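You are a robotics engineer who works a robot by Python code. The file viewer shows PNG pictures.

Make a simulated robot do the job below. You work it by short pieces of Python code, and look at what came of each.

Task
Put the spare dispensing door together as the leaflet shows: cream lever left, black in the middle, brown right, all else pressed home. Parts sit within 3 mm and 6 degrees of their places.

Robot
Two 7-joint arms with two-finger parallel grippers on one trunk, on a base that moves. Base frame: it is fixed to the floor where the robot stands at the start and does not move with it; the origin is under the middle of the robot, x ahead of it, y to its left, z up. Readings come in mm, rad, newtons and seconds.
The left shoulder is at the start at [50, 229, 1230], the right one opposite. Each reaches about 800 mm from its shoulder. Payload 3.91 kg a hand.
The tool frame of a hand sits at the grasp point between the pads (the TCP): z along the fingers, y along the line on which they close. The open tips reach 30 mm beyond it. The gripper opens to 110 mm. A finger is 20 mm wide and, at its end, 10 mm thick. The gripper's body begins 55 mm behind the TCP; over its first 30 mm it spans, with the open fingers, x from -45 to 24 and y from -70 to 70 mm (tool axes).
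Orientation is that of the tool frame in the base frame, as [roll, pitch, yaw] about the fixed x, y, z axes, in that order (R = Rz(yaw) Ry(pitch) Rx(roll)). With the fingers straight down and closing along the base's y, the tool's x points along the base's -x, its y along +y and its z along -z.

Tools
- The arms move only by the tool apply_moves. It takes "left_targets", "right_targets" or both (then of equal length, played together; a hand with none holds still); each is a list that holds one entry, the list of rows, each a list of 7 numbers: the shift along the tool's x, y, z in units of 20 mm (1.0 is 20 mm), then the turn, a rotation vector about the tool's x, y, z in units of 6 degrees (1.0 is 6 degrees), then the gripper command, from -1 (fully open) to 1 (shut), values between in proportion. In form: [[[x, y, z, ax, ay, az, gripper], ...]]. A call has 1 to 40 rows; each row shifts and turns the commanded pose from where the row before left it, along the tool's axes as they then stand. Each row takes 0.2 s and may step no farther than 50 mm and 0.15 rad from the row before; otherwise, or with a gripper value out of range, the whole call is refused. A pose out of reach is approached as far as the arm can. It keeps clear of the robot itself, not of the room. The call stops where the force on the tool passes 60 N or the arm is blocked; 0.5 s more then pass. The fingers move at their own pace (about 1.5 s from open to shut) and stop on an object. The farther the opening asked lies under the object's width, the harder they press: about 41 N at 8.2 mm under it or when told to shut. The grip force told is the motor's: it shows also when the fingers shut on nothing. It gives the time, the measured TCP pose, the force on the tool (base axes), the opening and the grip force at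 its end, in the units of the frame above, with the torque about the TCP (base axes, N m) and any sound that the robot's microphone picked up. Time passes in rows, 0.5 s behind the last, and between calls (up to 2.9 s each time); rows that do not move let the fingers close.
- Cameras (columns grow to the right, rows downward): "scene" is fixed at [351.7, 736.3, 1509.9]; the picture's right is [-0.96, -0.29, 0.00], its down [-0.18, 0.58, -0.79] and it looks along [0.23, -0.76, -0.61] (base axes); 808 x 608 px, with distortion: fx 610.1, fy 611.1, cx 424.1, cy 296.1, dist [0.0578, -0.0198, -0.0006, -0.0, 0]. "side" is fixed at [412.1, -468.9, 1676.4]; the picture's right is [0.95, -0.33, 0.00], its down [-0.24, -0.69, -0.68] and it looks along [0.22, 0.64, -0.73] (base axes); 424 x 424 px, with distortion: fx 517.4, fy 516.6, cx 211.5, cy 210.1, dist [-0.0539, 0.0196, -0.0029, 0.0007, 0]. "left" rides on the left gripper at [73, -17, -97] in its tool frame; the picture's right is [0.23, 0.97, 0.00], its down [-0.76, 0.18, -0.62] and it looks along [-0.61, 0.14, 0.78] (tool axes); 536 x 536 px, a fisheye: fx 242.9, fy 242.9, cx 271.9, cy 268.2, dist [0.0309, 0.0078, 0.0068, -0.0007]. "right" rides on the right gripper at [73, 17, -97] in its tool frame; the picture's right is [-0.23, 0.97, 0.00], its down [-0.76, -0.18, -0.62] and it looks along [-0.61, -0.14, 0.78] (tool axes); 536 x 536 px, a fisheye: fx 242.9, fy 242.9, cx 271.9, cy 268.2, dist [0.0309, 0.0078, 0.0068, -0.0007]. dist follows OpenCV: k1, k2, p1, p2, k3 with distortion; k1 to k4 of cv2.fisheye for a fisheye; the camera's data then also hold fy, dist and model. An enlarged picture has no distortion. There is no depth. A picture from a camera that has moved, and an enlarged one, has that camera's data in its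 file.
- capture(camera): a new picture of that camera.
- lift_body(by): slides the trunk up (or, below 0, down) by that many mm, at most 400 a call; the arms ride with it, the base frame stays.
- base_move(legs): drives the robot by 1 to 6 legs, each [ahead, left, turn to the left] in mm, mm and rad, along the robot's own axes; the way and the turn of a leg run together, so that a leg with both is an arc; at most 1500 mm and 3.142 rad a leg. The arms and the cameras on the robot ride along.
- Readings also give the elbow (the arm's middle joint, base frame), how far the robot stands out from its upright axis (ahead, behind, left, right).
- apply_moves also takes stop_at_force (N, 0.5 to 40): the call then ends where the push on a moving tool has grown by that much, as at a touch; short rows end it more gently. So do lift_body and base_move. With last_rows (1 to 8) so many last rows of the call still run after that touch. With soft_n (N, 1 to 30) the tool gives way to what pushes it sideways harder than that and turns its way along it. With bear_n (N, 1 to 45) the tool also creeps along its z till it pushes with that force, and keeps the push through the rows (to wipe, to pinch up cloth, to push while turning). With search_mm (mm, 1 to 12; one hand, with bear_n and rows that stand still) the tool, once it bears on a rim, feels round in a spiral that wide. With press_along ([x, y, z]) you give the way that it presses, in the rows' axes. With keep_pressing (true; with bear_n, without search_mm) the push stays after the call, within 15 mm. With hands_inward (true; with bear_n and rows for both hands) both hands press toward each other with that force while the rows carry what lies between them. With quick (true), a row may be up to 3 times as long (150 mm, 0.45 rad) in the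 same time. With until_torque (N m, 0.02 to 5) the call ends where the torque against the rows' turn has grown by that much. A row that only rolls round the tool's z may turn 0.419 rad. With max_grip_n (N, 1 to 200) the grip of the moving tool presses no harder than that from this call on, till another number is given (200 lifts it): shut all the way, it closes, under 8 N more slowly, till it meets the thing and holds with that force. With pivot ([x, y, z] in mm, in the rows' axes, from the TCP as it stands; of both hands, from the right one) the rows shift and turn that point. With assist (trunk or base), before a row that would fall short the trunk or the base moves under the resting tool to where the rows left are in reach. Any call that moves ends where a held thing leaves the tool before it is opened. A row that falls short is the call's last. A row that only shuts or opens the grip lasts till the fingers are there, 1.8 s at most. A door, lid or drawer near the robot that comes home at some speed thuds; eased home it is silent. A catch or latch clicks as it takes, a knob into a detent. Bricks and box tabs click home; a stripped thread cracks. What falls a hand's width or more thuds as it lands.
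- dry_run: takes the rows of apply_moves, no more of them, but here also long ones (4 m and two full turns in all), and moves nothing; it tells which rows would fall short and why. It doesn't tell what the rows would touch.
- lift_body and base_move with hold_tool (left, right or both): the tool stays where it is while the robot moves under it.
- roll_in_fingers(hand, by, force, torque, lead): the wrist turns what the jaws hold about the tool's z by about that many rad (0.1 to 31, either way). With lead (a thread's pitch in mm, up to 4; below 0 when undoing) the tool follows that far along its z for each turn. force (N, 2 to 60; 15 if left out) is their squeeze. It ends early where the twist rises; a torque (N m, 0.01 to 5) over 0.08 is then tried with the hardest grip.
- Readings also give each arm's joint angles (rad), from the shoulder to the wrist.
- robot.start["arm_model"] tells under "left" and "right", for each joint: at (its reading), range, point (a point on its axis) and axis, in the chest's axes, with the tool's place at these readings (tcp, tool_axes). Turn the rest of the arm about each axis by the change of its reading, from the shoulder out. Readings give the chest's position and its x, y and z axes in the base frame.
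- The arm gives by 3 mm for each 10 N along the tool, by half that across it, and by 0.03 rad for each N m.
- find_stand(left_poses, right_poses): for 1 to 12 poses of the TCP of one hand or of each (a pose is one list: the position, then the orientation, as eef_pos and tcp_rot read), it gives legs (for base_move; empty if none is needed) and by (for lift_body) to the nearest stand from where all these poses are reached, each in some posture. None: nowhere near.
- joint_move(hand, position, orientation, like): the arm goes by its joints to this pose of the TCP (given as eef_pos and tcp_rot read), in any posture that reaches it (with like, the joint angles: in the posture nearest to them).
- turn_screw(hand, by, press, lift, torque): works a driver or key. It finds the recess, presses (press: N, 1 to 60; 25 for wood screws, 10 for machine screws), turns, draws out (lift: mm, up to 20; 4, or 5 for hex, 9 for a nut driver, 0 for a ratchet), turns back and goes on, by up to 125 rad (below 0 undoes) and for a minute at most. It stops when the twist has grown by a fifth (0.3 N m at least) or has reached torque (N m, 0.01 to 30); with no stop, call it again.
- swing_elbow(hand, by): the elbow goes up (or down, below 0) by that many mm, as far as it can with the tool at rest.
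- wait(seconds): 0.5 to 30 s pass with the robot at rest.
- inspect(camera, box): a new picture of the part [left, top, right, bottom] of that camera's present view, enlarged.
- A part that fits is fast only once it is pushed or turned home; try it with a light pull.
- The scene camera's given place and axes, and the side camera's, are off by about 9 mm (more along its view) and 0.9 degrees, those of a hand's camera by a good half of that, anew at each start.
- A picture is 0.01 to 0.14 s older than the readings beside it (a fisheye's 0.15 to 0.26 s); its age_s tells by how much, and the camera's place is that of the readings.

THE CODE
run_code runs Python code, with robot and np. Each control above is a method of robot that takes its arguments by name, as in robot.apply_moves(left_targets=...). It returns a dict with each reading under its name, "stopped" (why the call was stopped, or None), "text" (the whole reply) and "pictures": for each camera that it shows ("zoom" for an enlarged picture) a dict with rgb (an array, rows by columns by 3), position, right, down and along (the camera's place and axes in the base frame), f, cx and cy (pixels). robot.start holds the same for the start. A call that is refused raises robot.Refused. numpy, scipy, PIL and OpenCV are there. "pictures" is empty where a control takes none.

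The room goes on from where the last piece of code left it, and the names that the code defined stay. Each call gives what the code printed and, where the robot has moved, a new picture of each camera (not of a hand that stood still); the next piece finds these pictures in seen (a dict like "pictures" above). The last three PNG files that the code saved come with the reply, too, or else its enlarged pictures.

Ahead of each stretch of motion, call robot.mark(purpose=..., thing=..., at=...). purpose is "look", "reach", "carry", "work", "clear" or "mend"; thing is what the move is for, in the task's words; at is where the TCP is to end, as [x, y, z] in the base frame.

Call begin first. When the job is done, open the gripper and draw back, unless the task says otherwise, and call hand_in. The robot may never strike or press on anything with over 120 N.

Request:
begin()

```text
The code runs in /workdir/runs/start0.
clock: 0.0
left_eef_pos: [318.5, 267.9, 1207.0]
left_tcp_rot: [-3.14, -0.001, 3.141]
left_force: [0.7, -0.1, -0.5]
left_moment: [-0.03, -0.01, 0.0]
left_gripper_width: 110.2
left_grasp_force: 0.1
left_joint angles: [-0.195, 2.176, 0.592, 2.178, -0.895, 1.489, -2.321]
left_elbow: [103.8, 477.8, 1409.0]
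right_eef_pos: [350.8, -33.1, 1201.1]
right_tcp_rot: [3.138, -0.001, 3.14]
right_force: [0.2, -0.2, -1.0]
right_moment: [0.0, -0.04, -0.02]
right_gripper_width: 110.0
right_grasp_force: 0.0
right_joint angles: [1.873, 0.379, -1.363, 1.874, -1.199, 1.778, -1.574]
right_elbow: [329.1, -323.5, 1321.6]
trunk travel left (down, up): [-450.0, 53.0]
robot x, y, heading: [-3.1, -3.5, -0.003]
stands out: [404.0, 295.0, 551.0, 384.0]
chest position: [-0.5, -0.5, 1229.4]
chest axes: [[1.0, 0.0, 0.0], [0.0, 1.0, 0.0], [0.0, 0.0, 1.0]]
at 0 s; pictures: scene, right, left, side
```

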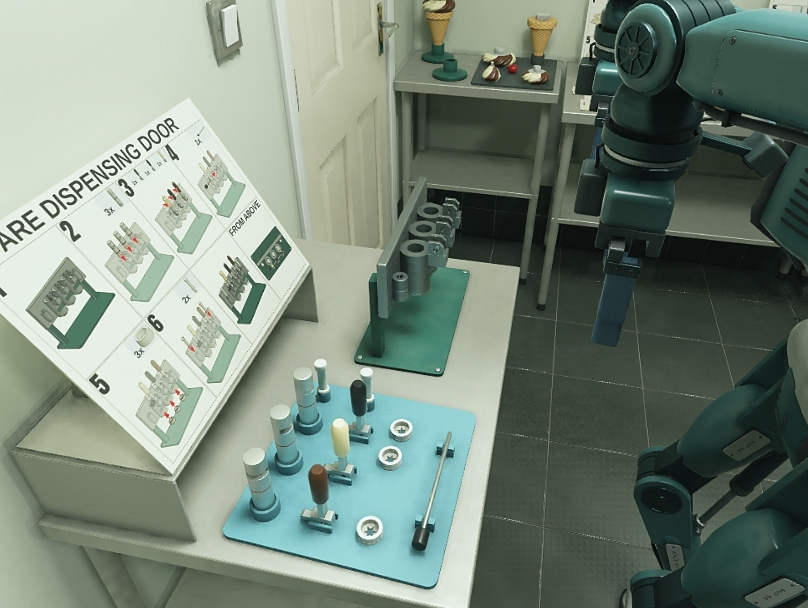

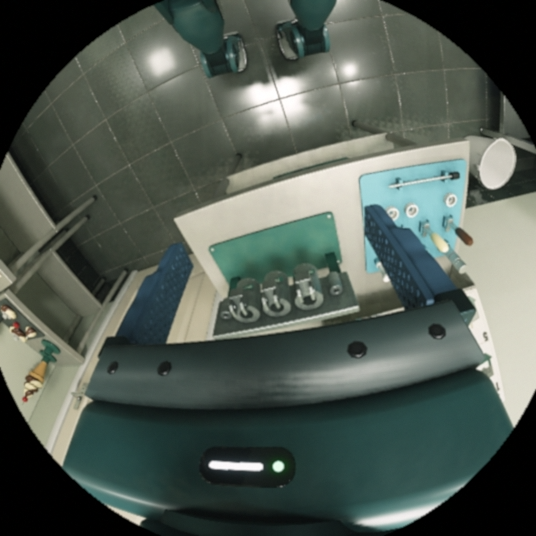

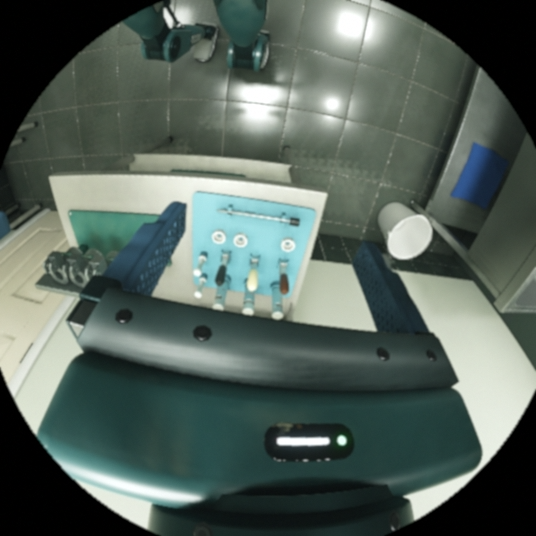

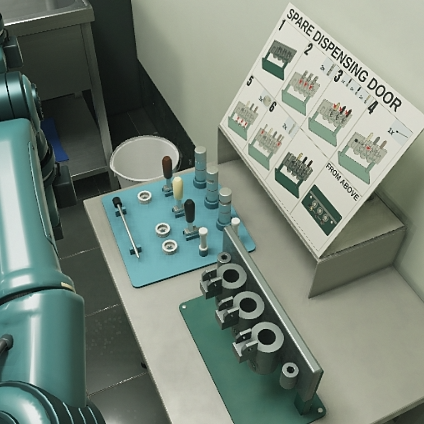

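```python
import os
print(os.getcwd())
print(robot.start.keys())
from PIL import Image
def save(p,name): Image.fromarray(p['rgb']).save(name)
Z={}
def zoom(cam,box,name):
    r=robot.inspect(camera=cam,box=box)
    p=r['pictures']['zoom']; Z[name]=p; save(p,name+'.png'); return p
p=zoom('scene',[0,90,320,480],'leaf_scene'); print({k:v for k,v in p.items() if k!='rgb'},p['rgb'].shape)
p=zoom('side',[215,0,424,260],'leaf_side'); print(p['rgb'].shape)
print({k:v for k,v in robot.start['pictures']['scene'].items() if k!='rgb'})
```

```text
/workdir/runs/start0
dict_keys(['stopped', 'text', 'clock', 'left_eef_pos', 'left_tcp_rot', 'left_force', 'left_moment', 'left_gripper_width', 'left_grasp_force', 'left_joint angles', 'left_elbow', 'right_eef_pos', 'right_tcp_rot', 'right_force', 'right_moment', 'right_gripper_width', 'right_grasp_force', 'right_joint angles', 'right_elbow', 'trunk travel left (down, up)', 'robot x, y, heading', 'stands out', 'chest position', 'chest axes', 'pictures', 'arm_model'])
{'position': array([ 351.7,  736.3, 1509.9]), 'right': array([-0.9577, -0.2879,  0.    ]), 'down': array([-0.1754,  0.5833, -0.7931]), 'along': array([ 0.2283, -0.7595, -0.6091]), 'f': 961.3, 'cx': 656.8, 'cy': 321.4, 'age_s': 0.058} (609, 808, 3)
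(424, 424, 3)
{'position': array([ 351.7,  736.3, 1509.9]), 'right': array([-0.9577, -0.2879,  0.    ]), 'down': array([-0.1754,  0.5833, -0.7931]), 'along': array([ 0.2283, -0.7595, -0.6091]), 'f': 610.1, 'cx': 424.1, 'cy': 296.1, 'fy': 611.1, 'dist': array([ 0.0578, -0.0198, -0.0006, -0.    ,  0.    ]), 'model': 'radial', 'age_s': 0.058}
at 0 s; pictures: leaf_scene.png, leaf_side.png
```

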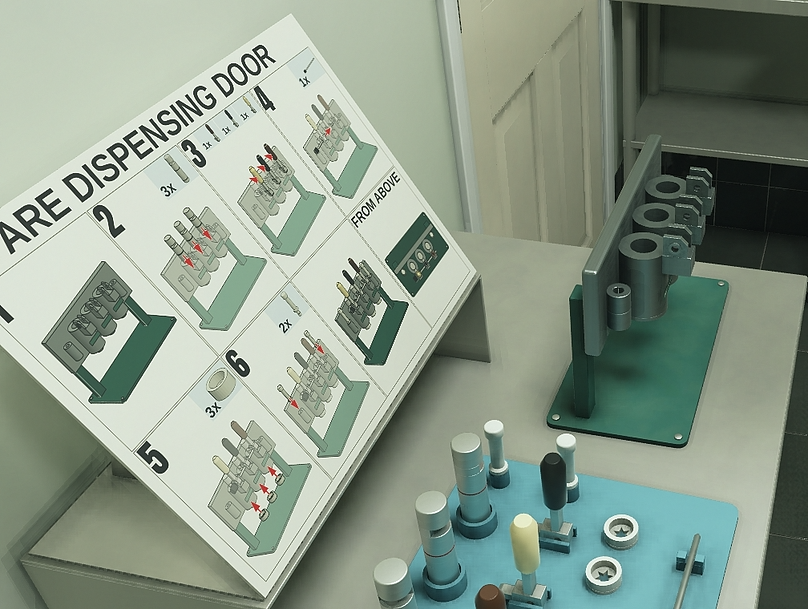

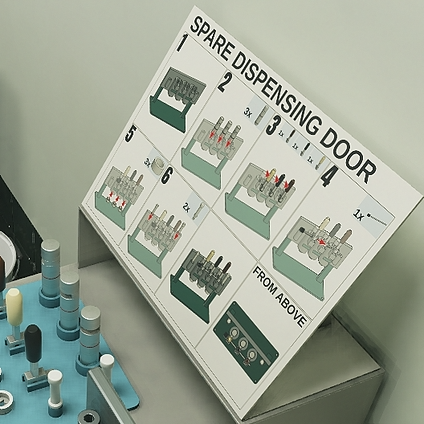

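```python
zoom('scene',[85,185,185,310],'s2')
zoom('scene',[135,150,225,260],'s3')
zoom('scene',[175,120,265,225],'s4')
```

```text
at 0 s; pictures: s2.png, s3.png, s4.png
```

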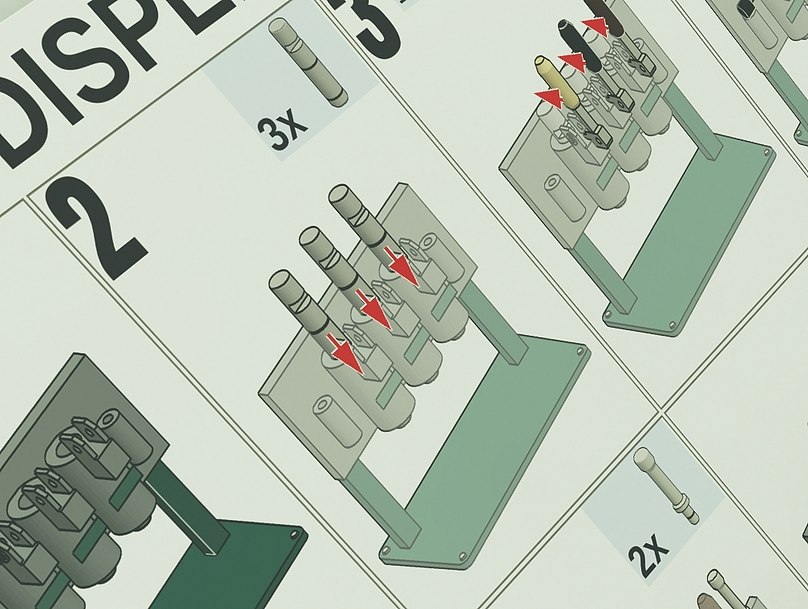

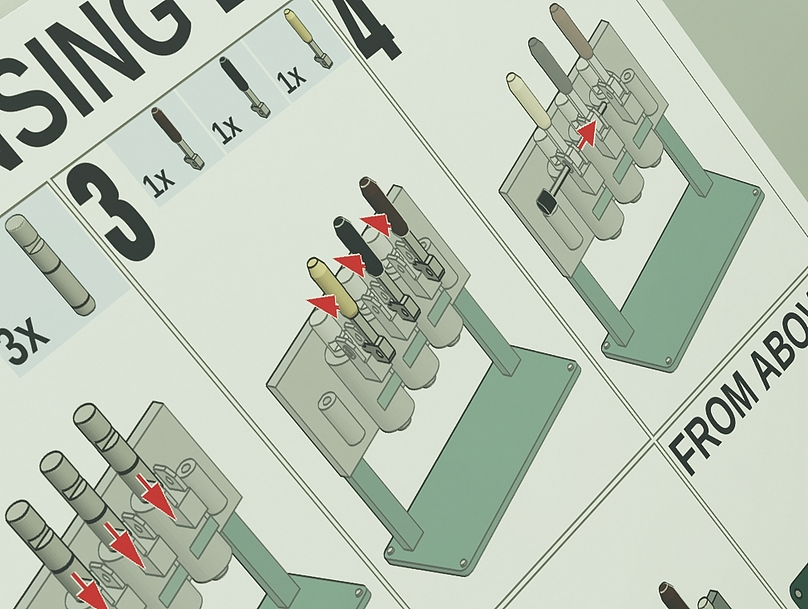

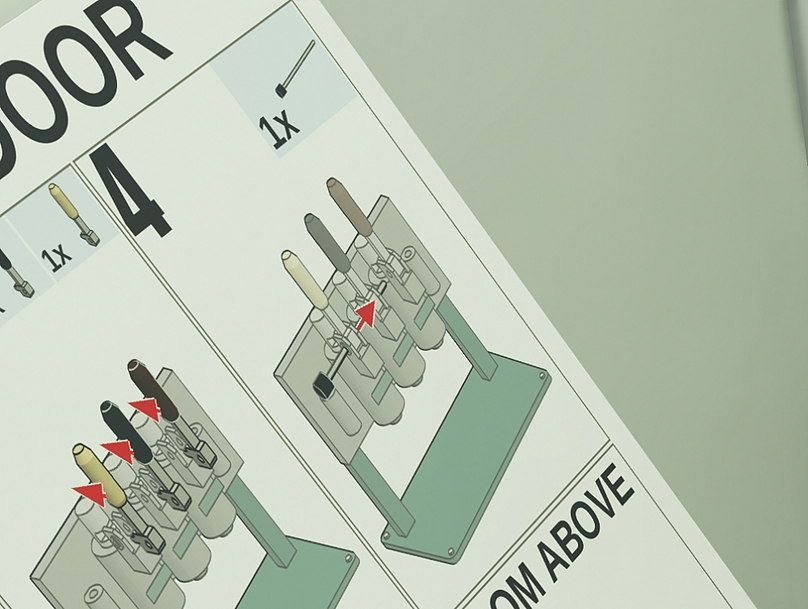

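```python
zoom('scene',[105,320,215,450],'s5')
zoom('scene',[160,270,260,390],'s6')
zoom('scene',[205,215,305,325],'s7')
```

```text
at 0 s; pictures: s5.png, s6.png, s7.png
```

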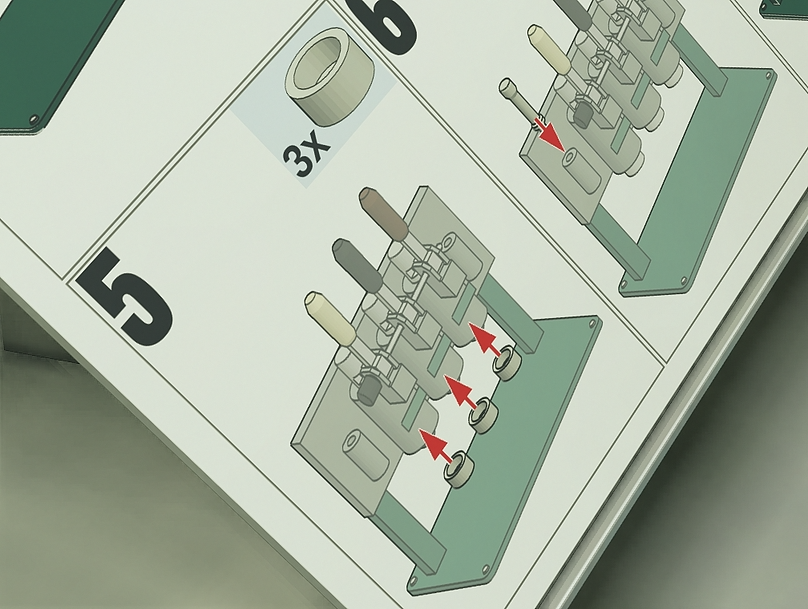

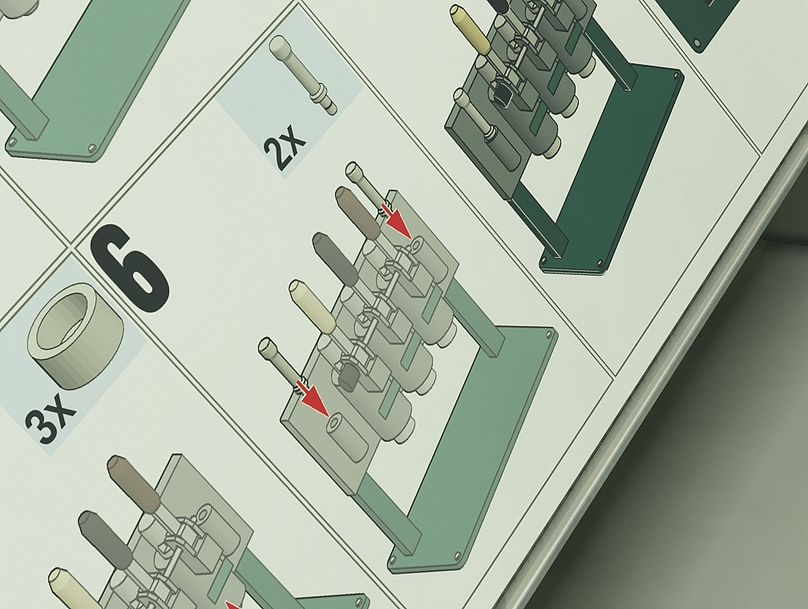

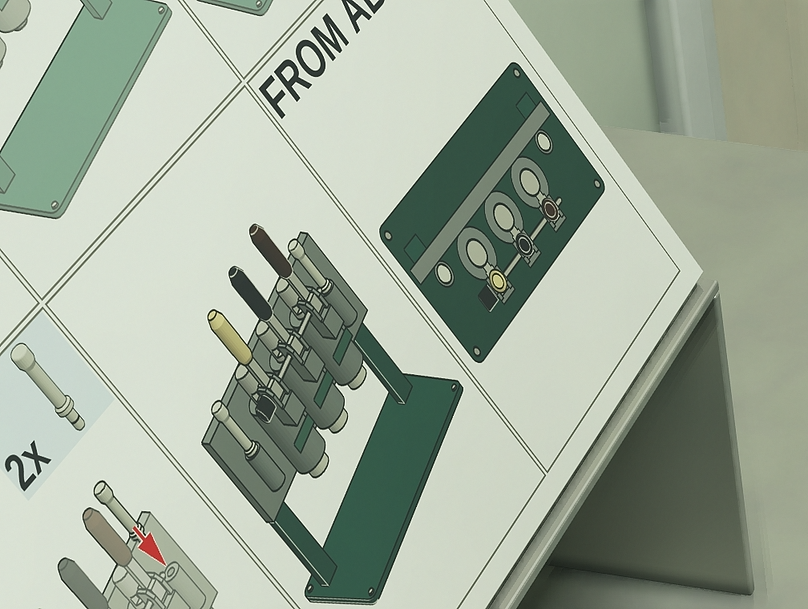

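```python
zoom('scene',[230,345,400,545],'t1')
zoom('scene',[330,400,480,570],'t2')
zoom('scene',[360,170,480,330],'d1')
```

```text
at 0 s; pictures: t1.png, t2.png, d1.png
```

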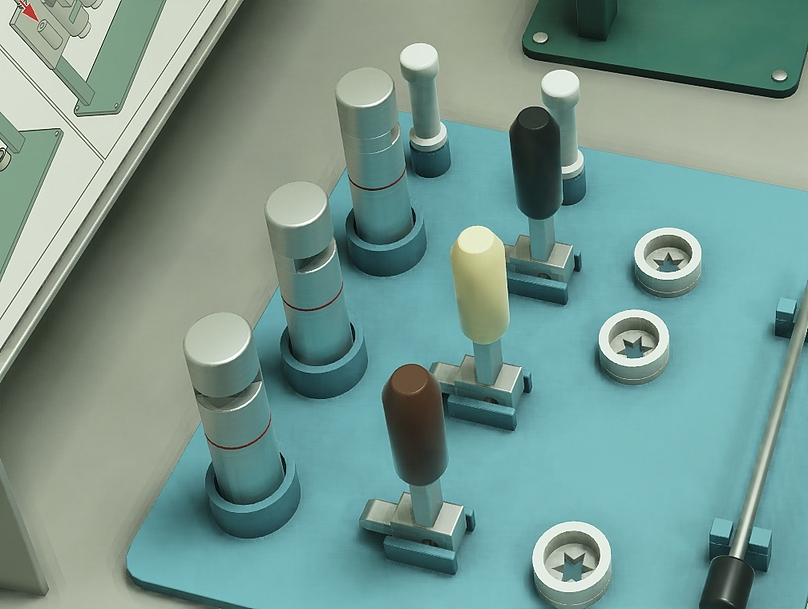

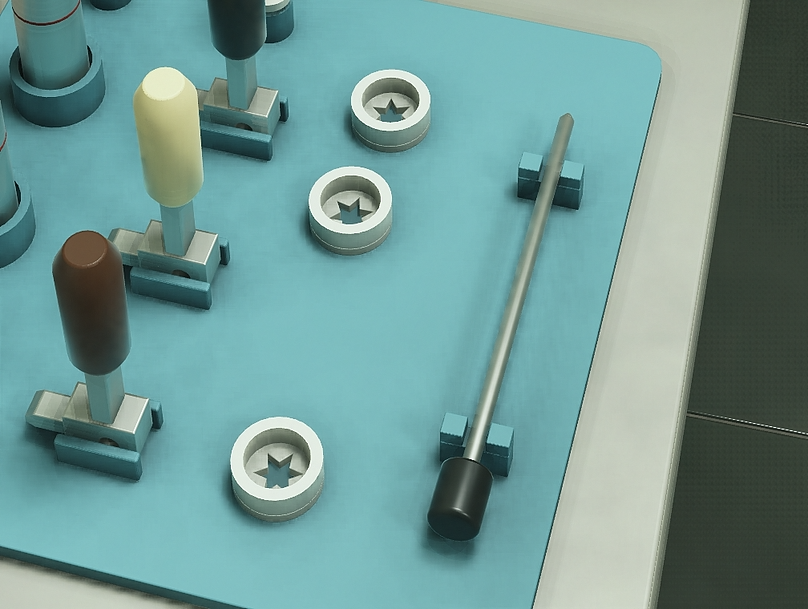

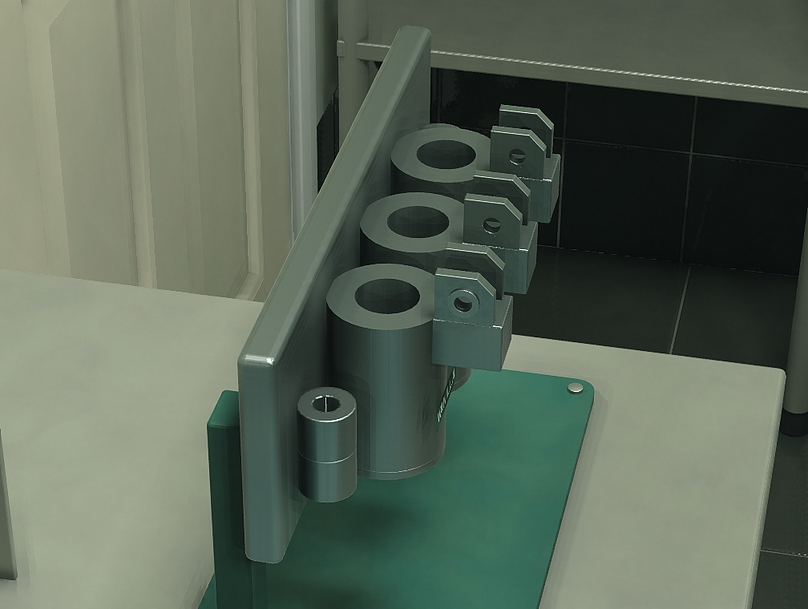

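```python
zoom('side',[150,135,260,275],'t3')
zoom('side',[95,170,195,280],'t4')
zoom('side',[190,235,320,400],'d2')
```

```text
at 0 s; pictures: t3.png, t4.png, d2.png
```

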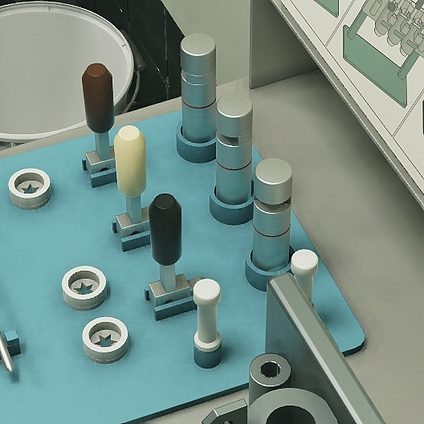

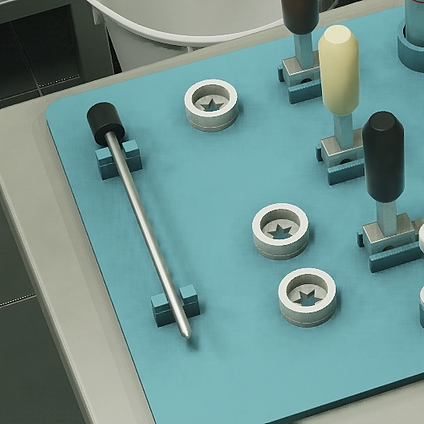

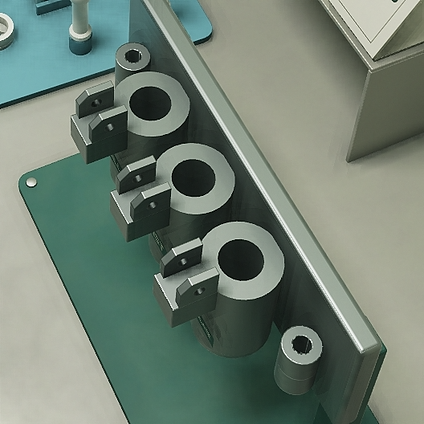

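```python
zoom('scene',[235,360,345,470],'t5')
zoom('scene',[230,430,350,540],'t6')
zoom('side',[180,138,250,235],'t7')
```

```text
at 0 s; pictures: t5.png, t6.png, t7.png
```

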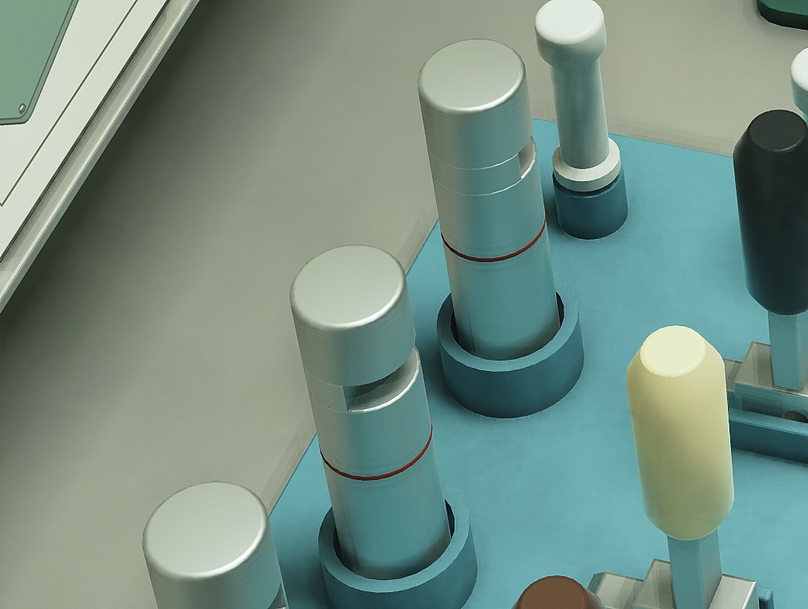

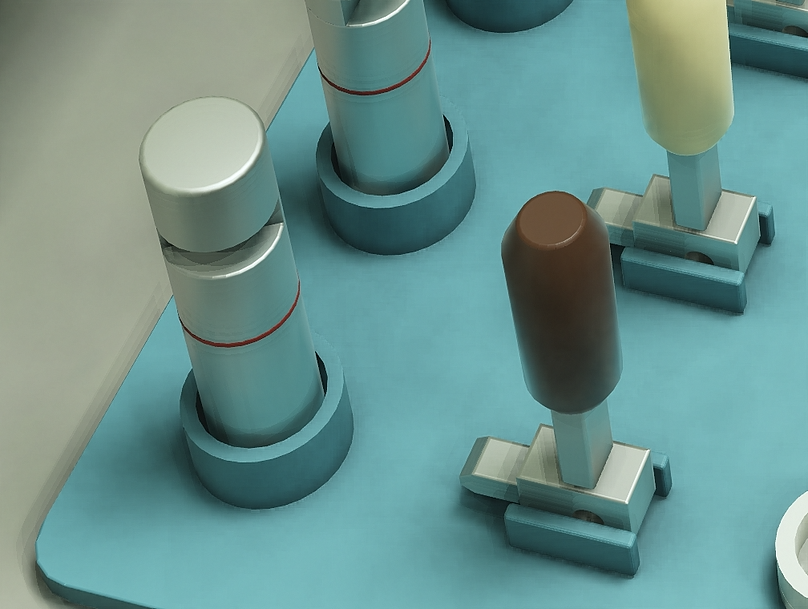

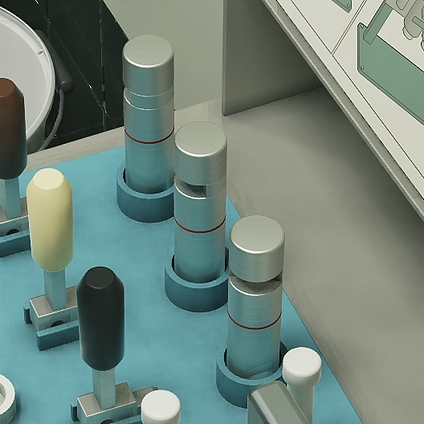

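```python
zoom('left',[180,185,330,335],'l1')
zoom('right',[205,200,365,350],'r1')
zoom('right',[355,150,485,290],'r2')
for k in ['l1','r1']: print({a:v for a,v in Z[k].items() if a!='rgb'})
print({a:v for a,v in robot.start['pictures']['left'].items() if a!='rgb'})
print(robot.start['arm_model'])
```

```text
{'position': array([ 245.6,  252.8, 1305. ]), 'right': array([-0.2277,  0.9738,  0.0012]), 'down': array([0.7613, 0.1771, 0.6237]), 'along': array([ 0.6071,  0.1429, -0.7816]), 'f': 804.4, 'cx': 331.2, 'cy': 298.8, 'age_s': 0.219}
{'position': array([ 278.9,  -14.8, 1298.4]), 'right': array([0.2283, 0.9736, 0.0026]), 'down': array([ 0.7607, -0.1801,  0.6236]), 'along': array([ 0.6076, -0.1405, -0.7817]), 'f': 756.8, 'cx': 220.9, 'cy': 243.4, 'age_s': 0.209}
{'position': array([ 245.6,  252.8, 1305. ]), 'right': array([-0.2277,  0.9738,  0.0012]), 'down': array([0.7613, 0.1771, 0.6237]), 'along': array([ 0.6071,  0.1429, -0.7816]), 'f': 242.9, 'cx': 271.9, 'cy': 268.2, 'fy': 242.9, 'dist': array([ 0.0309,  0.0078,  0.0068, -0.0007]), 'model': 'fisheye', 'age_s': 0.219}
{'left': {'at': [-0.19635, 2.17677, 0.59097, 2.17765, -0.8957, 1.48807, -2.32059], 'range': [[-1.15192, 2.96706], [-0.40143, 2.56563], [-2.56563, 2.56563], [0.03491, 2.51327], [-2.86234, 2.86234], [-2.00713, 2.00713], [-3.00197, 3.00197]], 'point': [[50.0, 164.6, 0.0], [50.0, 229.0, 0.0], [60.3, 305.4, 52.0], [102.5, 477.5, 178.9], [179.8, 417.3, 183.4], [318.4, 268.5, 166.6], [318.4, 268.5, 111.6]], 'axis': [[0.0, -1.0, 0.0], [0.9808, 0.0, -0.195], [-0.1111, -0.8219, -0.5586], [0.4134, 0.473, -0.7781], [-0.6791, 0.7294, 0.0826], [0.7319, 0.6814, -0.0002], [0.0001, 0.0002, 1.0]], 'slides': [False, False, False, False, False, False, False], 'tcp': [318.3, 268.5, -23.4], 'tool_axes': [[-1.0, 0.0001, 0.0001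], [0.0001, 1.0, -0.0002], [-0.0001, -0.0002, -1.0]]}, 'right': {'at': [1.87326, 0.37874, -1.3624, 1.87483, -1.19956, 1.77919, -1.57481], 'range': [[-1.15192, 2.96706], [-0.40143, 2.56563], [-2.56563, 2.56563], [0.03491, 2.51327], [-2.86234, 2.86234], [-2.00713, 2.00713], [-3.00197, 3.00197]], 'point': [[50.0, -164.6, 0.0], [50.0, -229.0, 0.0], [132.5, -263.4, 25.7], [330.6, -325.5, 91.9], [349.8, -233.2, 119.0], [350.8, -33.7, 161.5], [350.9, -33.6, 106.5]], 'axis': [[0.0, -1.0, 0.0], [0.2978, 0.0, -0.9546], [0.887, -0.3698, 0.2767], [-0.3644, -0.1923, 0.9112], [0.0053, 0.978, 0.2085], [-1.0, 0.0055, -0.0006], [0.0006, 0.0016, -1.0]], 'slides': [False, False, False, False, False, False, False], 'tcp': [351.0, -33.4, -28.5], 'tool_axes': [[-1.0, 0.0014, -0.0006], [0.0014, 1.0, 0.0016], [0.0006, 0.0016, -1.0]]}}
at 0 s; pictures: l1.png, r1.png, r2.png
```

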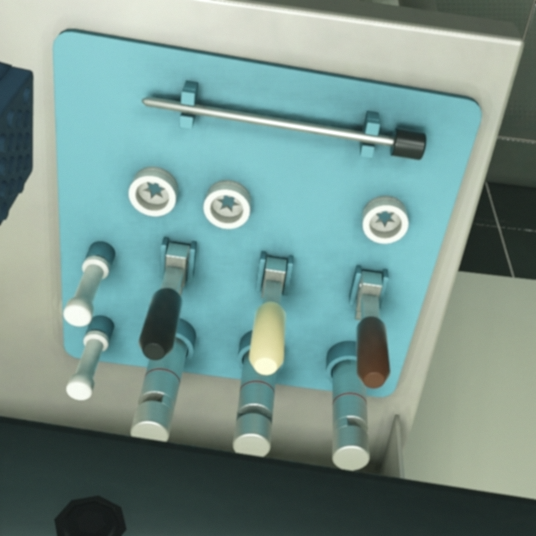

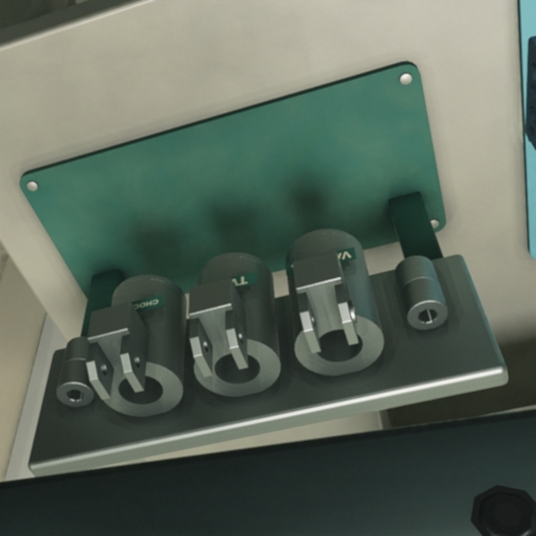

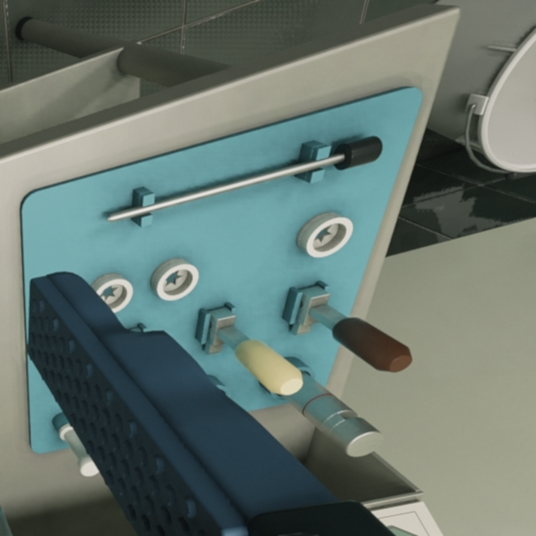

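```python
import cv2, pickle
from scipy.spatial.transform import Rotation as Rot
from scipy.optimize import least_squares
np.set_printoptions(precision=2,suppress=True,linewidth=160)
CAMS=['scene','side','left','right']
CAL={c:np.zeros(6) for c in CAMS}   # camera-frame correction: t (mm), rotvec (rad)
def camof(name): return Z[name]['cam']
for k in Z:
    Z[k]['cam']='scene' if k in('leaf_scene','s2','s3','s4','s5','s6','s7','t1','t2','d1','t5','t6') else 'side' if k in('leaf_side','t3','t4','d2','t7') else 'left' if k[0]=='l' else 'right'
def pose(p,cal=None):
    cal=CAL if cal is None else cal
    R=np.array([p['right'],p['down'],p['along']],float).T
    u,_,vt=np.linalg.svd(R); R=u@vt
    c=cal[p['cam']]
    return np.array(p['position'],float)+R@c[:3], R@Rot.from_rotvec(c[3:]).as_matrix()
def proj(p,X,cal=None):
    o,R=pose(p,cal); Xc=(np.atleast_2d(X)-o)@R
    if 'model' in p:
        K=np.array([[p['f'],0,p['cx']],[0,p['fy'],p['cy']],[0,0,1.]])
        if p['model']=='fisheye':
            r=np.hypot(Xc[:,0],Xc[:,1]); th=np.arctan2(r,Xc[:,2]); d=p['dist']
            td=th*(1+d[0]*th**2+d[1]*th**4+d[2]*th**6+d[3]*th**8)
            return np.c_[p['cx']+p['f']*td*Xc[:,0]/r,p['cy']+p['fy']*td*Xc[:,1]/r]
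        return cv2.projectPoints(Xc,np.zeros(3),np.zeros(3),K,np.array(p['dist'],float))[0][:,0]
    return np.c_[p['cx']+p['f']*Xc[:,0]/Xc[:,2],p['cy']+p['f']*Xc[:,1]/Xc[:,2]]
def ray(p,uv,cal=None):
    o,R=pose(p,cal); d=R@np.array([(uv[0]-p['cx'])/p['f'],(uv[1]-p['cy'])/p['f'],1]); return o,d/np.linalg.norm(d)
def tri(obs,cal=None):
    A=np.zeros((3,3));b=np.zeros(3)
    for n,uv in obs:
        o,d=ray(Z[n],uv,cal); M=np.eye(3)-np.outer(d,d); A+=M;b+=M@o
    return np.linalg.solve(A,b)
def onz(n,uv,z):
    o,d=ray(Z[n],uv); return o+d*(z-o[2])/d[2]
def zoom(cam,box,name,sv=True):
    r=robot.inspect(camera=cam,box=[int(round(b)) for b in box])
    p=r['pictures']['zoom']; p['cam']=cam; Z[name]=p
    if sv: save(p,name+'.png')
    return p
OBS={}
def add(n,**kw):
    for k,v in kw.items(): OBS.setdefault(k,[]).append((n,v))
add('t1',pA=(218,338),pB=(297,205),pC=(365,89),brown=(408,379),cream=(477,239),black=(534,118),g1=(419,55),g2=(560,83),cA=(572,553),cB=(634,336),cC=(668,253),sRL=(540,38),sFL=(779,75))
add('t3',pA=(198,44),pB=(234,107),pC=(273,169),brown=(96,70),cream=(129,132),black=(165,201),g1=(304,259),g2=(207,289),cA=(29,183),cB=(84,285),cC=(104,335))
add('l1',pA=(351,458),pB=(252,446),pC=(150,432),brown=(374,380),cream=(265,367),black=(154,351),g1=(79,391),g2=(76,314),cA=(385,221),cB=(227,205),cC=(152,192))
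add('r2',pA=(365,443),brown=(401,363),cream=(290,386),cA=(325,235),cB=(175,279))
add('d1',bL=(387,296),bM=(418,222),bR=(446,154),kL=(326,403),sFR=(575,387))
add('d2',bL=(150,103),bM=(192,178),bR=(240,259),kL=(132,57),kR=(301,344),sFL=(31,182))
add('r1',bL=(339,346),bM=(237,368),bR=(141,390),kL=(427,316),kR=(75,394),sFL=(405,78),sFR=(32,186),sRL=(434,223))
def BA(OBS,verbose=True,extra=None):
    keys=[k for k in OBS if len(OBS[k])>1]
    x0=np.concatenate([CAL[c] for c in CAMS]+[tri(OBS[k]) for k in keys])
    sig={'scene':[5,5,7,.009,.009,.009],'side':[5,5,7,.009,.009,.009],'left':[3,3,4,.005,.005,.005],'right':[3,3,4,.005,.005,.005]}
    def un(x): return {c:x[6*i:6*i+6] for i,c in enumerate(CAMS)},{k:x[24+3*i:27+3*i] for i,k in enumerate(keys)}
    def f(x):
        cal,P=un(x); r=[]
        for k in keys:
            for n,uv in OBS[k]: r+=list((proj(Z[n],P[k],cal)[0]-uv)/1.0)
        for c in CAMS: r+=list(cal[c]/np.array(sig[c]))
        if extra: r+=list(extra(cal,P))
        return np.array(r)
    s=least_squares(f,x0,x_scale='jac',loss='soft_l1',f_scale=2)
    cal,P=un(s.x)
    if verbose:
        for c in CAMS: print(c,cal[c][:3],np.degrees(cal[c][3:]))
        for k in keys: print(k,P[k],[ (n,np.round(proj(Z[n],P[k],cal)[0]-uv,1).tolist()) for n,uv in OBS[k]])
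    return cal,P
cal,P=BA(OBS)
```

```text
scene [ -1.02  -7.37 -11.48] [-0.19 -0.07 -0.92]
side [-4.04 -3.14 -1.25] [-0.31  0.07  0.01]
left [-1.8  -0.43  2.95] [ 0.02 -0.14 -0.07]
right [ 0.31 -1.67  2.64] [-0.03  0.1   0.04]
pA [670.51 363.94 932.12] [('t1', [0.1, -0.1]), ('t3', [0.3, -0.0]), ('l1', [0.3, -0.1]), ('r2', [0.0, 0.0])]
pB [674.07 293.89 931.22] [('t1', [-0.0, 0.0]), ('t3', [0.4, -1.2]), ('l1', [-0.4, -1.1])]
pC [677.25 224.86 931.83] [('t1', [-0.1, -0.1]), ('t3', [-0.6, 1.3]), ('l1', [0.5, 1.1])]
brown [592.5  359.83 933.7 ] [('t1', [0.4, -0.1]), ('t3', [0.5, -0.8]), ('l1', [0.7, 0.4]), ('r2', [-0.8, -0.6])]
cream [595.78 289.41 933.81] [('t1', [-0.9, -0.8]), ('t3', [-0.1, 0.6]), ('l1', [0.0, -1.2]), ('r2', [0.9, -0.6])]
black [599.36 219.89 933.49] [('t1', [-0.6, 0.1]), ('t3', [-0.9, -0.0]), ('l1', [-0.7, -0.2])]
g1 [680.22 169.39 900.66] [('t1', [-0.0, 0.1]), ('t3', [0.3, -0.8]), ('l1', [-0.4, -0.8])]
g2 [610.39 165.3  899.98] [('t1', [-0.1, -0.3]), ('t3', [-0.2, 0.4]), ('l1', [0.4, 0.1])]
cA [532.75 355.12 839.71] [('t1', [0.3, 0.1]), ('t3', [0.2, 1.8]), ('l1', [0.2, 0.5]), ('r2', [0.9, 0.5])]
cB [545.19 247.35 839.06] [('t1', [0.5, 1.0]), ('t3', [-0.4, -0.5]), ('l1', [-0.9, 0.4]), ('r2', [-0.3, 1.4])]
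cC [546.25 197.95 839.63] [('t1', [0.4, 0.1]), ('t3', [0.1, 0.3]), ('l1', [0.2, 0.7])]
sRL [664.    68.14 825.35] [('t1', [0.1, 0.1]), ('r1', [-0.0, 0.1])]
sFL [534.02  55.84 825.9 ] [('t1', [-0.1, -0.1]), ('d2', [0.0, -0.1]), ('r1', [-0.1, -0.2])]
bL [596.44 -19.46 999.58] [('d1', [-0.3, -0.2]), ('d2', [-0.3, -0.1]), ('r1', [-0.2, -0.3])]
bM [601.62 -79.12 999.08] [('d1', [0.2, 0.1]), ('d2', [0.3, -0.3]), ('r1', [-0.1, -0.1])]
bR [ 607.27 -138.63  999.03] [('d1', [-0.2, 0.0]), ('d2', [-0.2, 0.0]), ('r1', [-0.1, 0.0])]
kL [604.54  33.06 979.79] [('d1', [0.3, 0.1]), ('d2', [0.7, -0.9]), ('r1', [-0.3, -0.4])]
sFR [ 559.75 -223.56  824.17] [('d1', [0.0, 0.0]), ('r1', [-0.0, 0.0])]
kR [ 624.87 -189.21  978.01] [('d2', [-0.2, 0.4]), ('r1', [0.4, 0.4])]
at 0 s; pictures: none, as the robot has not moved
```

```python
CAL.update(cal)
FULL={}
def setfull(pics):
    for c,p in pics.items():
        if c in CAMS: p=dict(p); p['cam']=c; FULL[c]=p
setfull(robot.start['pictures'])
def zat(cam,X,name,mag=6,sv=True):
    p=FULL[cam]; uv=proj(p,X)[0]; H,W=p['rgb'].shape[:2]; w=W/mag/2;h=H/mag/2
    u=np.clip(uv[0],w,W-w);v=np.clip(uv[1],h,H-h)
    return zoom(cam,[u-w,v-h,u+w,v+h],name,sv)
def crop(name,box,out,s=3,grid=20,lines=None,pts=None,gain=1.0):
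    im=Z[name]['rgb']; l,t,r,b=[int(x) for x in box]; l=max(l,0);t=max(t,0);r=min(r,im.shape[1]);b=min(b,im.shape[0])
    c=cv2.resize(np.clip(im[t:b,l:r].astype(float)*gain,0,255).astype(np.uint8),None,fx=s,fy=s,interpolation=cv2.INTER_CUBIC)
    T=lambda uv:((np.asarray(uv,float)-[l,t]+0.5)*s-0.5)
    if grid:
        for u in range((l//grid+1)*grid,r,grid):
            x=int(round(T([u,0])[0])); cv2.line(c,(x,0),(x,8),(255,255,0),1); cv2.putText(c,str(u),(x-12,20),0,0.35,(255,255,0),1)
            for v in range((t//grid+1)*grid,b,grid):
                y=int(round(T([0,v])[1])); c[max(y-1,0):y+1,max(x-1,0):x+1]=(255,255,0)
        for v in range((t//grid+1)*grid,b,grid):
            y=int(round(T([0,v])[1])); cv2.line(c,(0,y),(8,y),(255,255,0),1); cv2.putText(c,str(v),(10,y+4),0,0.35,(255,255,0),1)
    for L in (lines or []):
        q=T(proj(Z[name],L)); cv2.polylines(c,[np.round(q*16).astype(np.int32)],False,(255,0,255),1,cv2.LINE_AA,4)
    for X in (pts or []):
        q=T(proj(Z[name],X))[0]; cv2.drawMarker(c,(int(round(q[0])),int(round(q[1]))),(255,0,0),cv2.MARKER_CROSS,8,1)
    if out: Image.fromarray(c).save(out+'.png')
    return c
p=zat('scene',[580,-60,990],'d3',sv=False); print(p['f'])
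crop('d3',[250,60,650,560],'o1',s=2,gain=1.5)
p=zat('side',[575,-70,1005],'d4',mag=5,sv=False); print(p['f'])
crop('d4',[0,0,424,424],'o2',s=2,gain=1.3)
p=zat('right',[575,-70,1005],'d5',mag=5,sv=False); print(p['f'])
crop('d5',[0,0,536,536],'o3',s=2,gain=1.3)
```

```text
3681.0
2552.4
1142.3
at 0 s; pictures: o1.png, o2.png, o3.png
```

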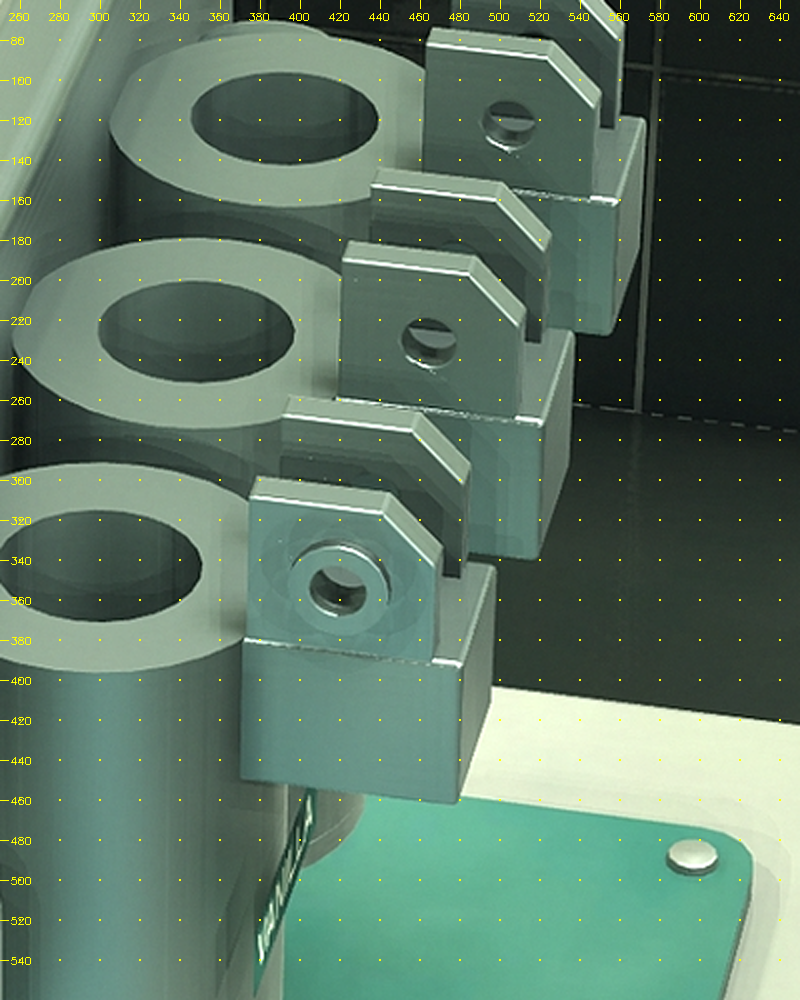

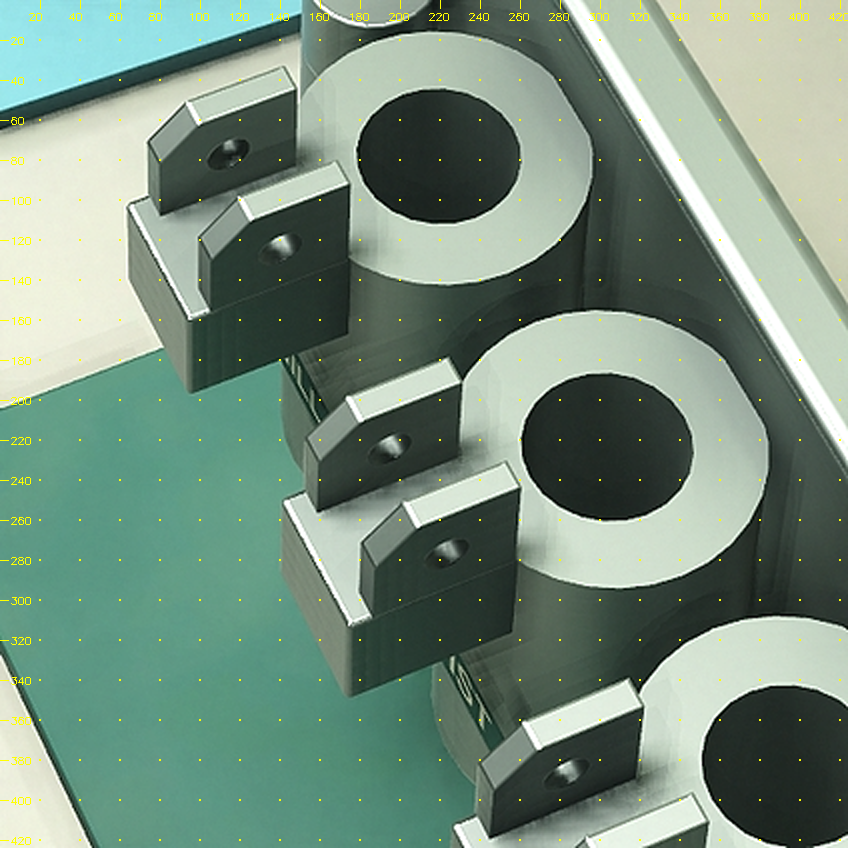

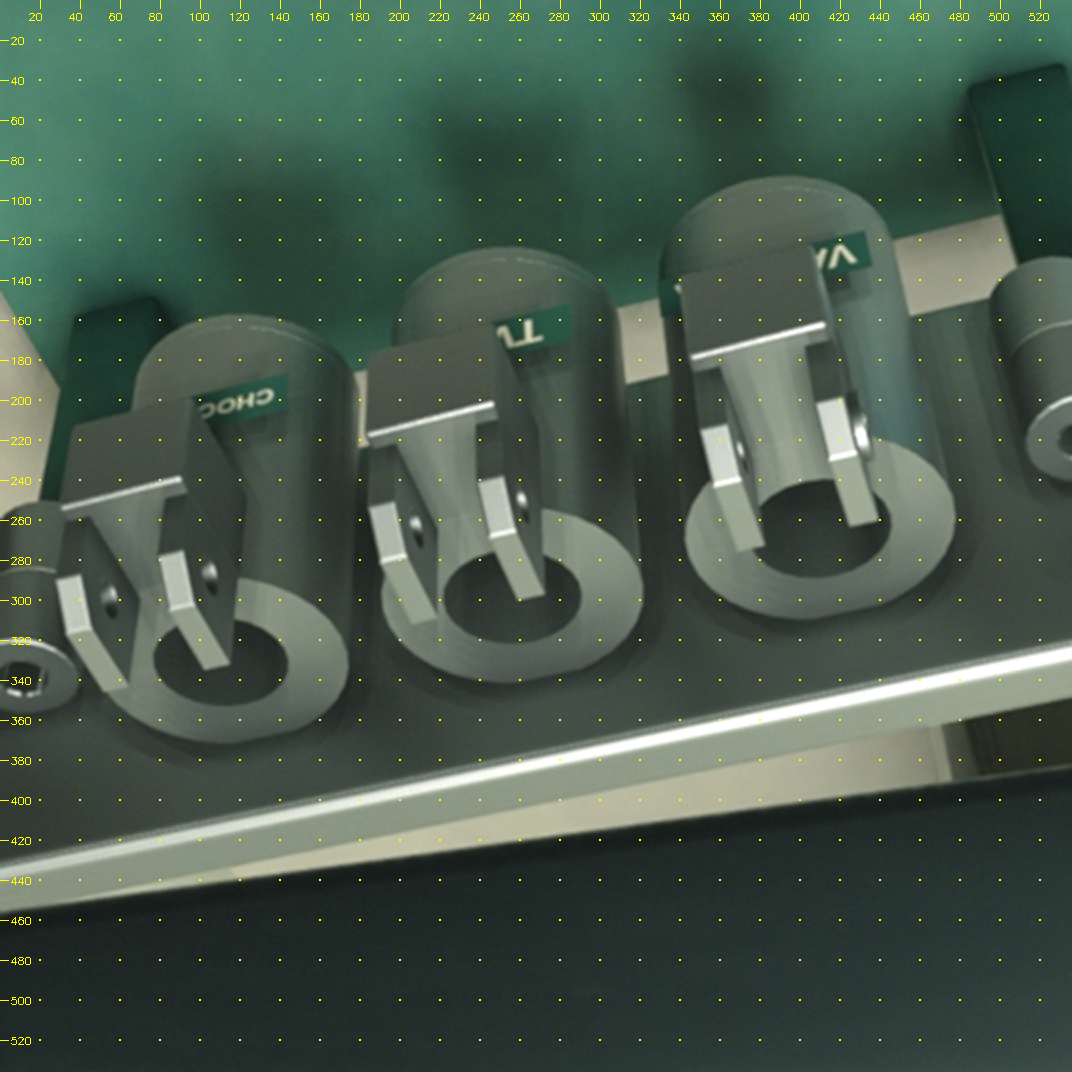

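```python
def Rz(a): return Rot.from_euler('z',a).as_matrix()
D0=(P['bL']+P['bM']+P['bR'])/3; d=P['bL']-P['bR']; Dyaw=np.arctan2(-d[0],d[1]); print(D0,np.degrees(Dyaw))
toD=lambda X:(np.asarray(X)-D0)@Rz(Dyaw)
frD=lambda q:np.asarray(q,float)@Rz(Dyaw).T+D0
def T(label,*obs):
    X=tri(obs); print(label,toD(X),[np.round(proj(Z[n],X)[0]-uv,1).tolist() for n,uv in obs]); return X
T('blk FL',('d3',(480,392)),('d4',(64,102)),('d5',(413,162)))
T('blk FR',('d3',(497,342)),('d4',(95,159)),('d5',(346,179)))
T('earL rear outer',('d3',(375,308)),('d4',(143,33)),('d5',(439,260)))
T('earL rear inner',('d3',(379,299)),('d4',(148,42)),('d5',(425,263)))
T('earR rear inner',('d3',(392,267)),('d4',(168,81)),('d5',(382,272)))
T('earR rear outer',('d3',(395,258)),('d4',(174,90)),('d5',(368,276)))
T('earL front outer',('d3',(441,315)),('d4',(94,50)),('d5',(428,227)))
def onD(n,uv,ax,val):
    o,d=ray(Z[n],uv); o=toD(o); d=d@Rz(Dyaw); return o+d*(val-o[ax])/d[ax]
print('hole M',onD('d3',(464,231),1,14),'hole R',onD('d3',(504,122),1,-46),'hole L',onD('d3',(419,355),1,75.5))
print('hole M side',onD('d4',(223,276),1,-14),onD('d4',(140,124),1,46))
print('hole dia',onD('d3',(450.5,230),1,14)-onD('d3',(478,232),1,14))
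print('blk bottom',onD('d3',(478,461),1,74))
print('bore',onD('d3',(299,225),2,0),onD('d3',(397,226),2,0),'outer',onD('d3',(256,228),2,0))
for k in ['kL','kR','sFL','sFR','sRL','bL','bR']: print(k,toD(P[k]))
p=zat('scene',[597,290,860],'v1',sv=False); crop('v1',[270,60,560,480],'o1',s=2.5,gain=1.2)
p=zat('side',[597,290,870],'v2',sv=False); crop('v2',[100,40,330,400],'o2',s=3,gain=1.2)
p=zat('left',[597,290,860],'v3',sv=False); crop('v3',[0,100,536,536],'o3',s=2,gain=1.0)
```

```text
[601.78 -79.07 999.23] 5.192570214837637
blk FL [-49.51  71.89   0.37] [[-1.5, 0.1], [-0.9, -1.0], [-1.4, -0.4]]
blk FR [-49.32  47.98   0.32] [[-2.3, -0.2], [-1.4, -1.0], [-1.6, -0.6]]
earL rear outer [-21.83  72.04  21.69] [[-2.0, -0.1], [-1.5, -0.5], [-1.3, -0.1]]
earL rear inner [-22.    67.61  21.87] [[-1.7, -0.9], [-1.2, 0.7], [0.0, -0.2]]
earR rear inner [-22.2   52.02  21.58] [[-1.5, 0.2], [-1.1, -0.8], [-1.3, -0.2]]
earR rear outer [-22.11  47.49  21.87] [[-1.2, -1.0], [-0.7, 0.5], [0.1, -0.5]]
earL front outer [-38.83  71.98  22.06] [[-1.6, -0.0], [-1.2, -0.2], [-0.8, 0.0]]
hole M [-34.42  14.    11.41] hole R [-34.35 -46.    10.9 ] hole L [-34.56  75.5   11.69]
hole M side [-34.29 -14.    13.09] [-34.19  46.    12.72]
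hole dia [ 7.4   0.   -0.42]
blk bottom [-50.45  74.   -19.39]
bore [12.89  2.85  0.  ] [-13.1   -2.75   0.  ] outer [23.88  7.04  0.  ]
kL [ 12.9  111.42 -19.44]
kR [  13.03 -111.78  -21.22]
sFL [ -55.27  140.49 -173.33]
sFR [ -54.93 -140.1  -175.06]
sRL [  75.29  140.97 -173.88]
bL [ 0.08 59.85  0.35]
bR [  0.08 -59.82  -0.2 ]
at 0 s; pictures: o1.png, o2.png, o3.png
```

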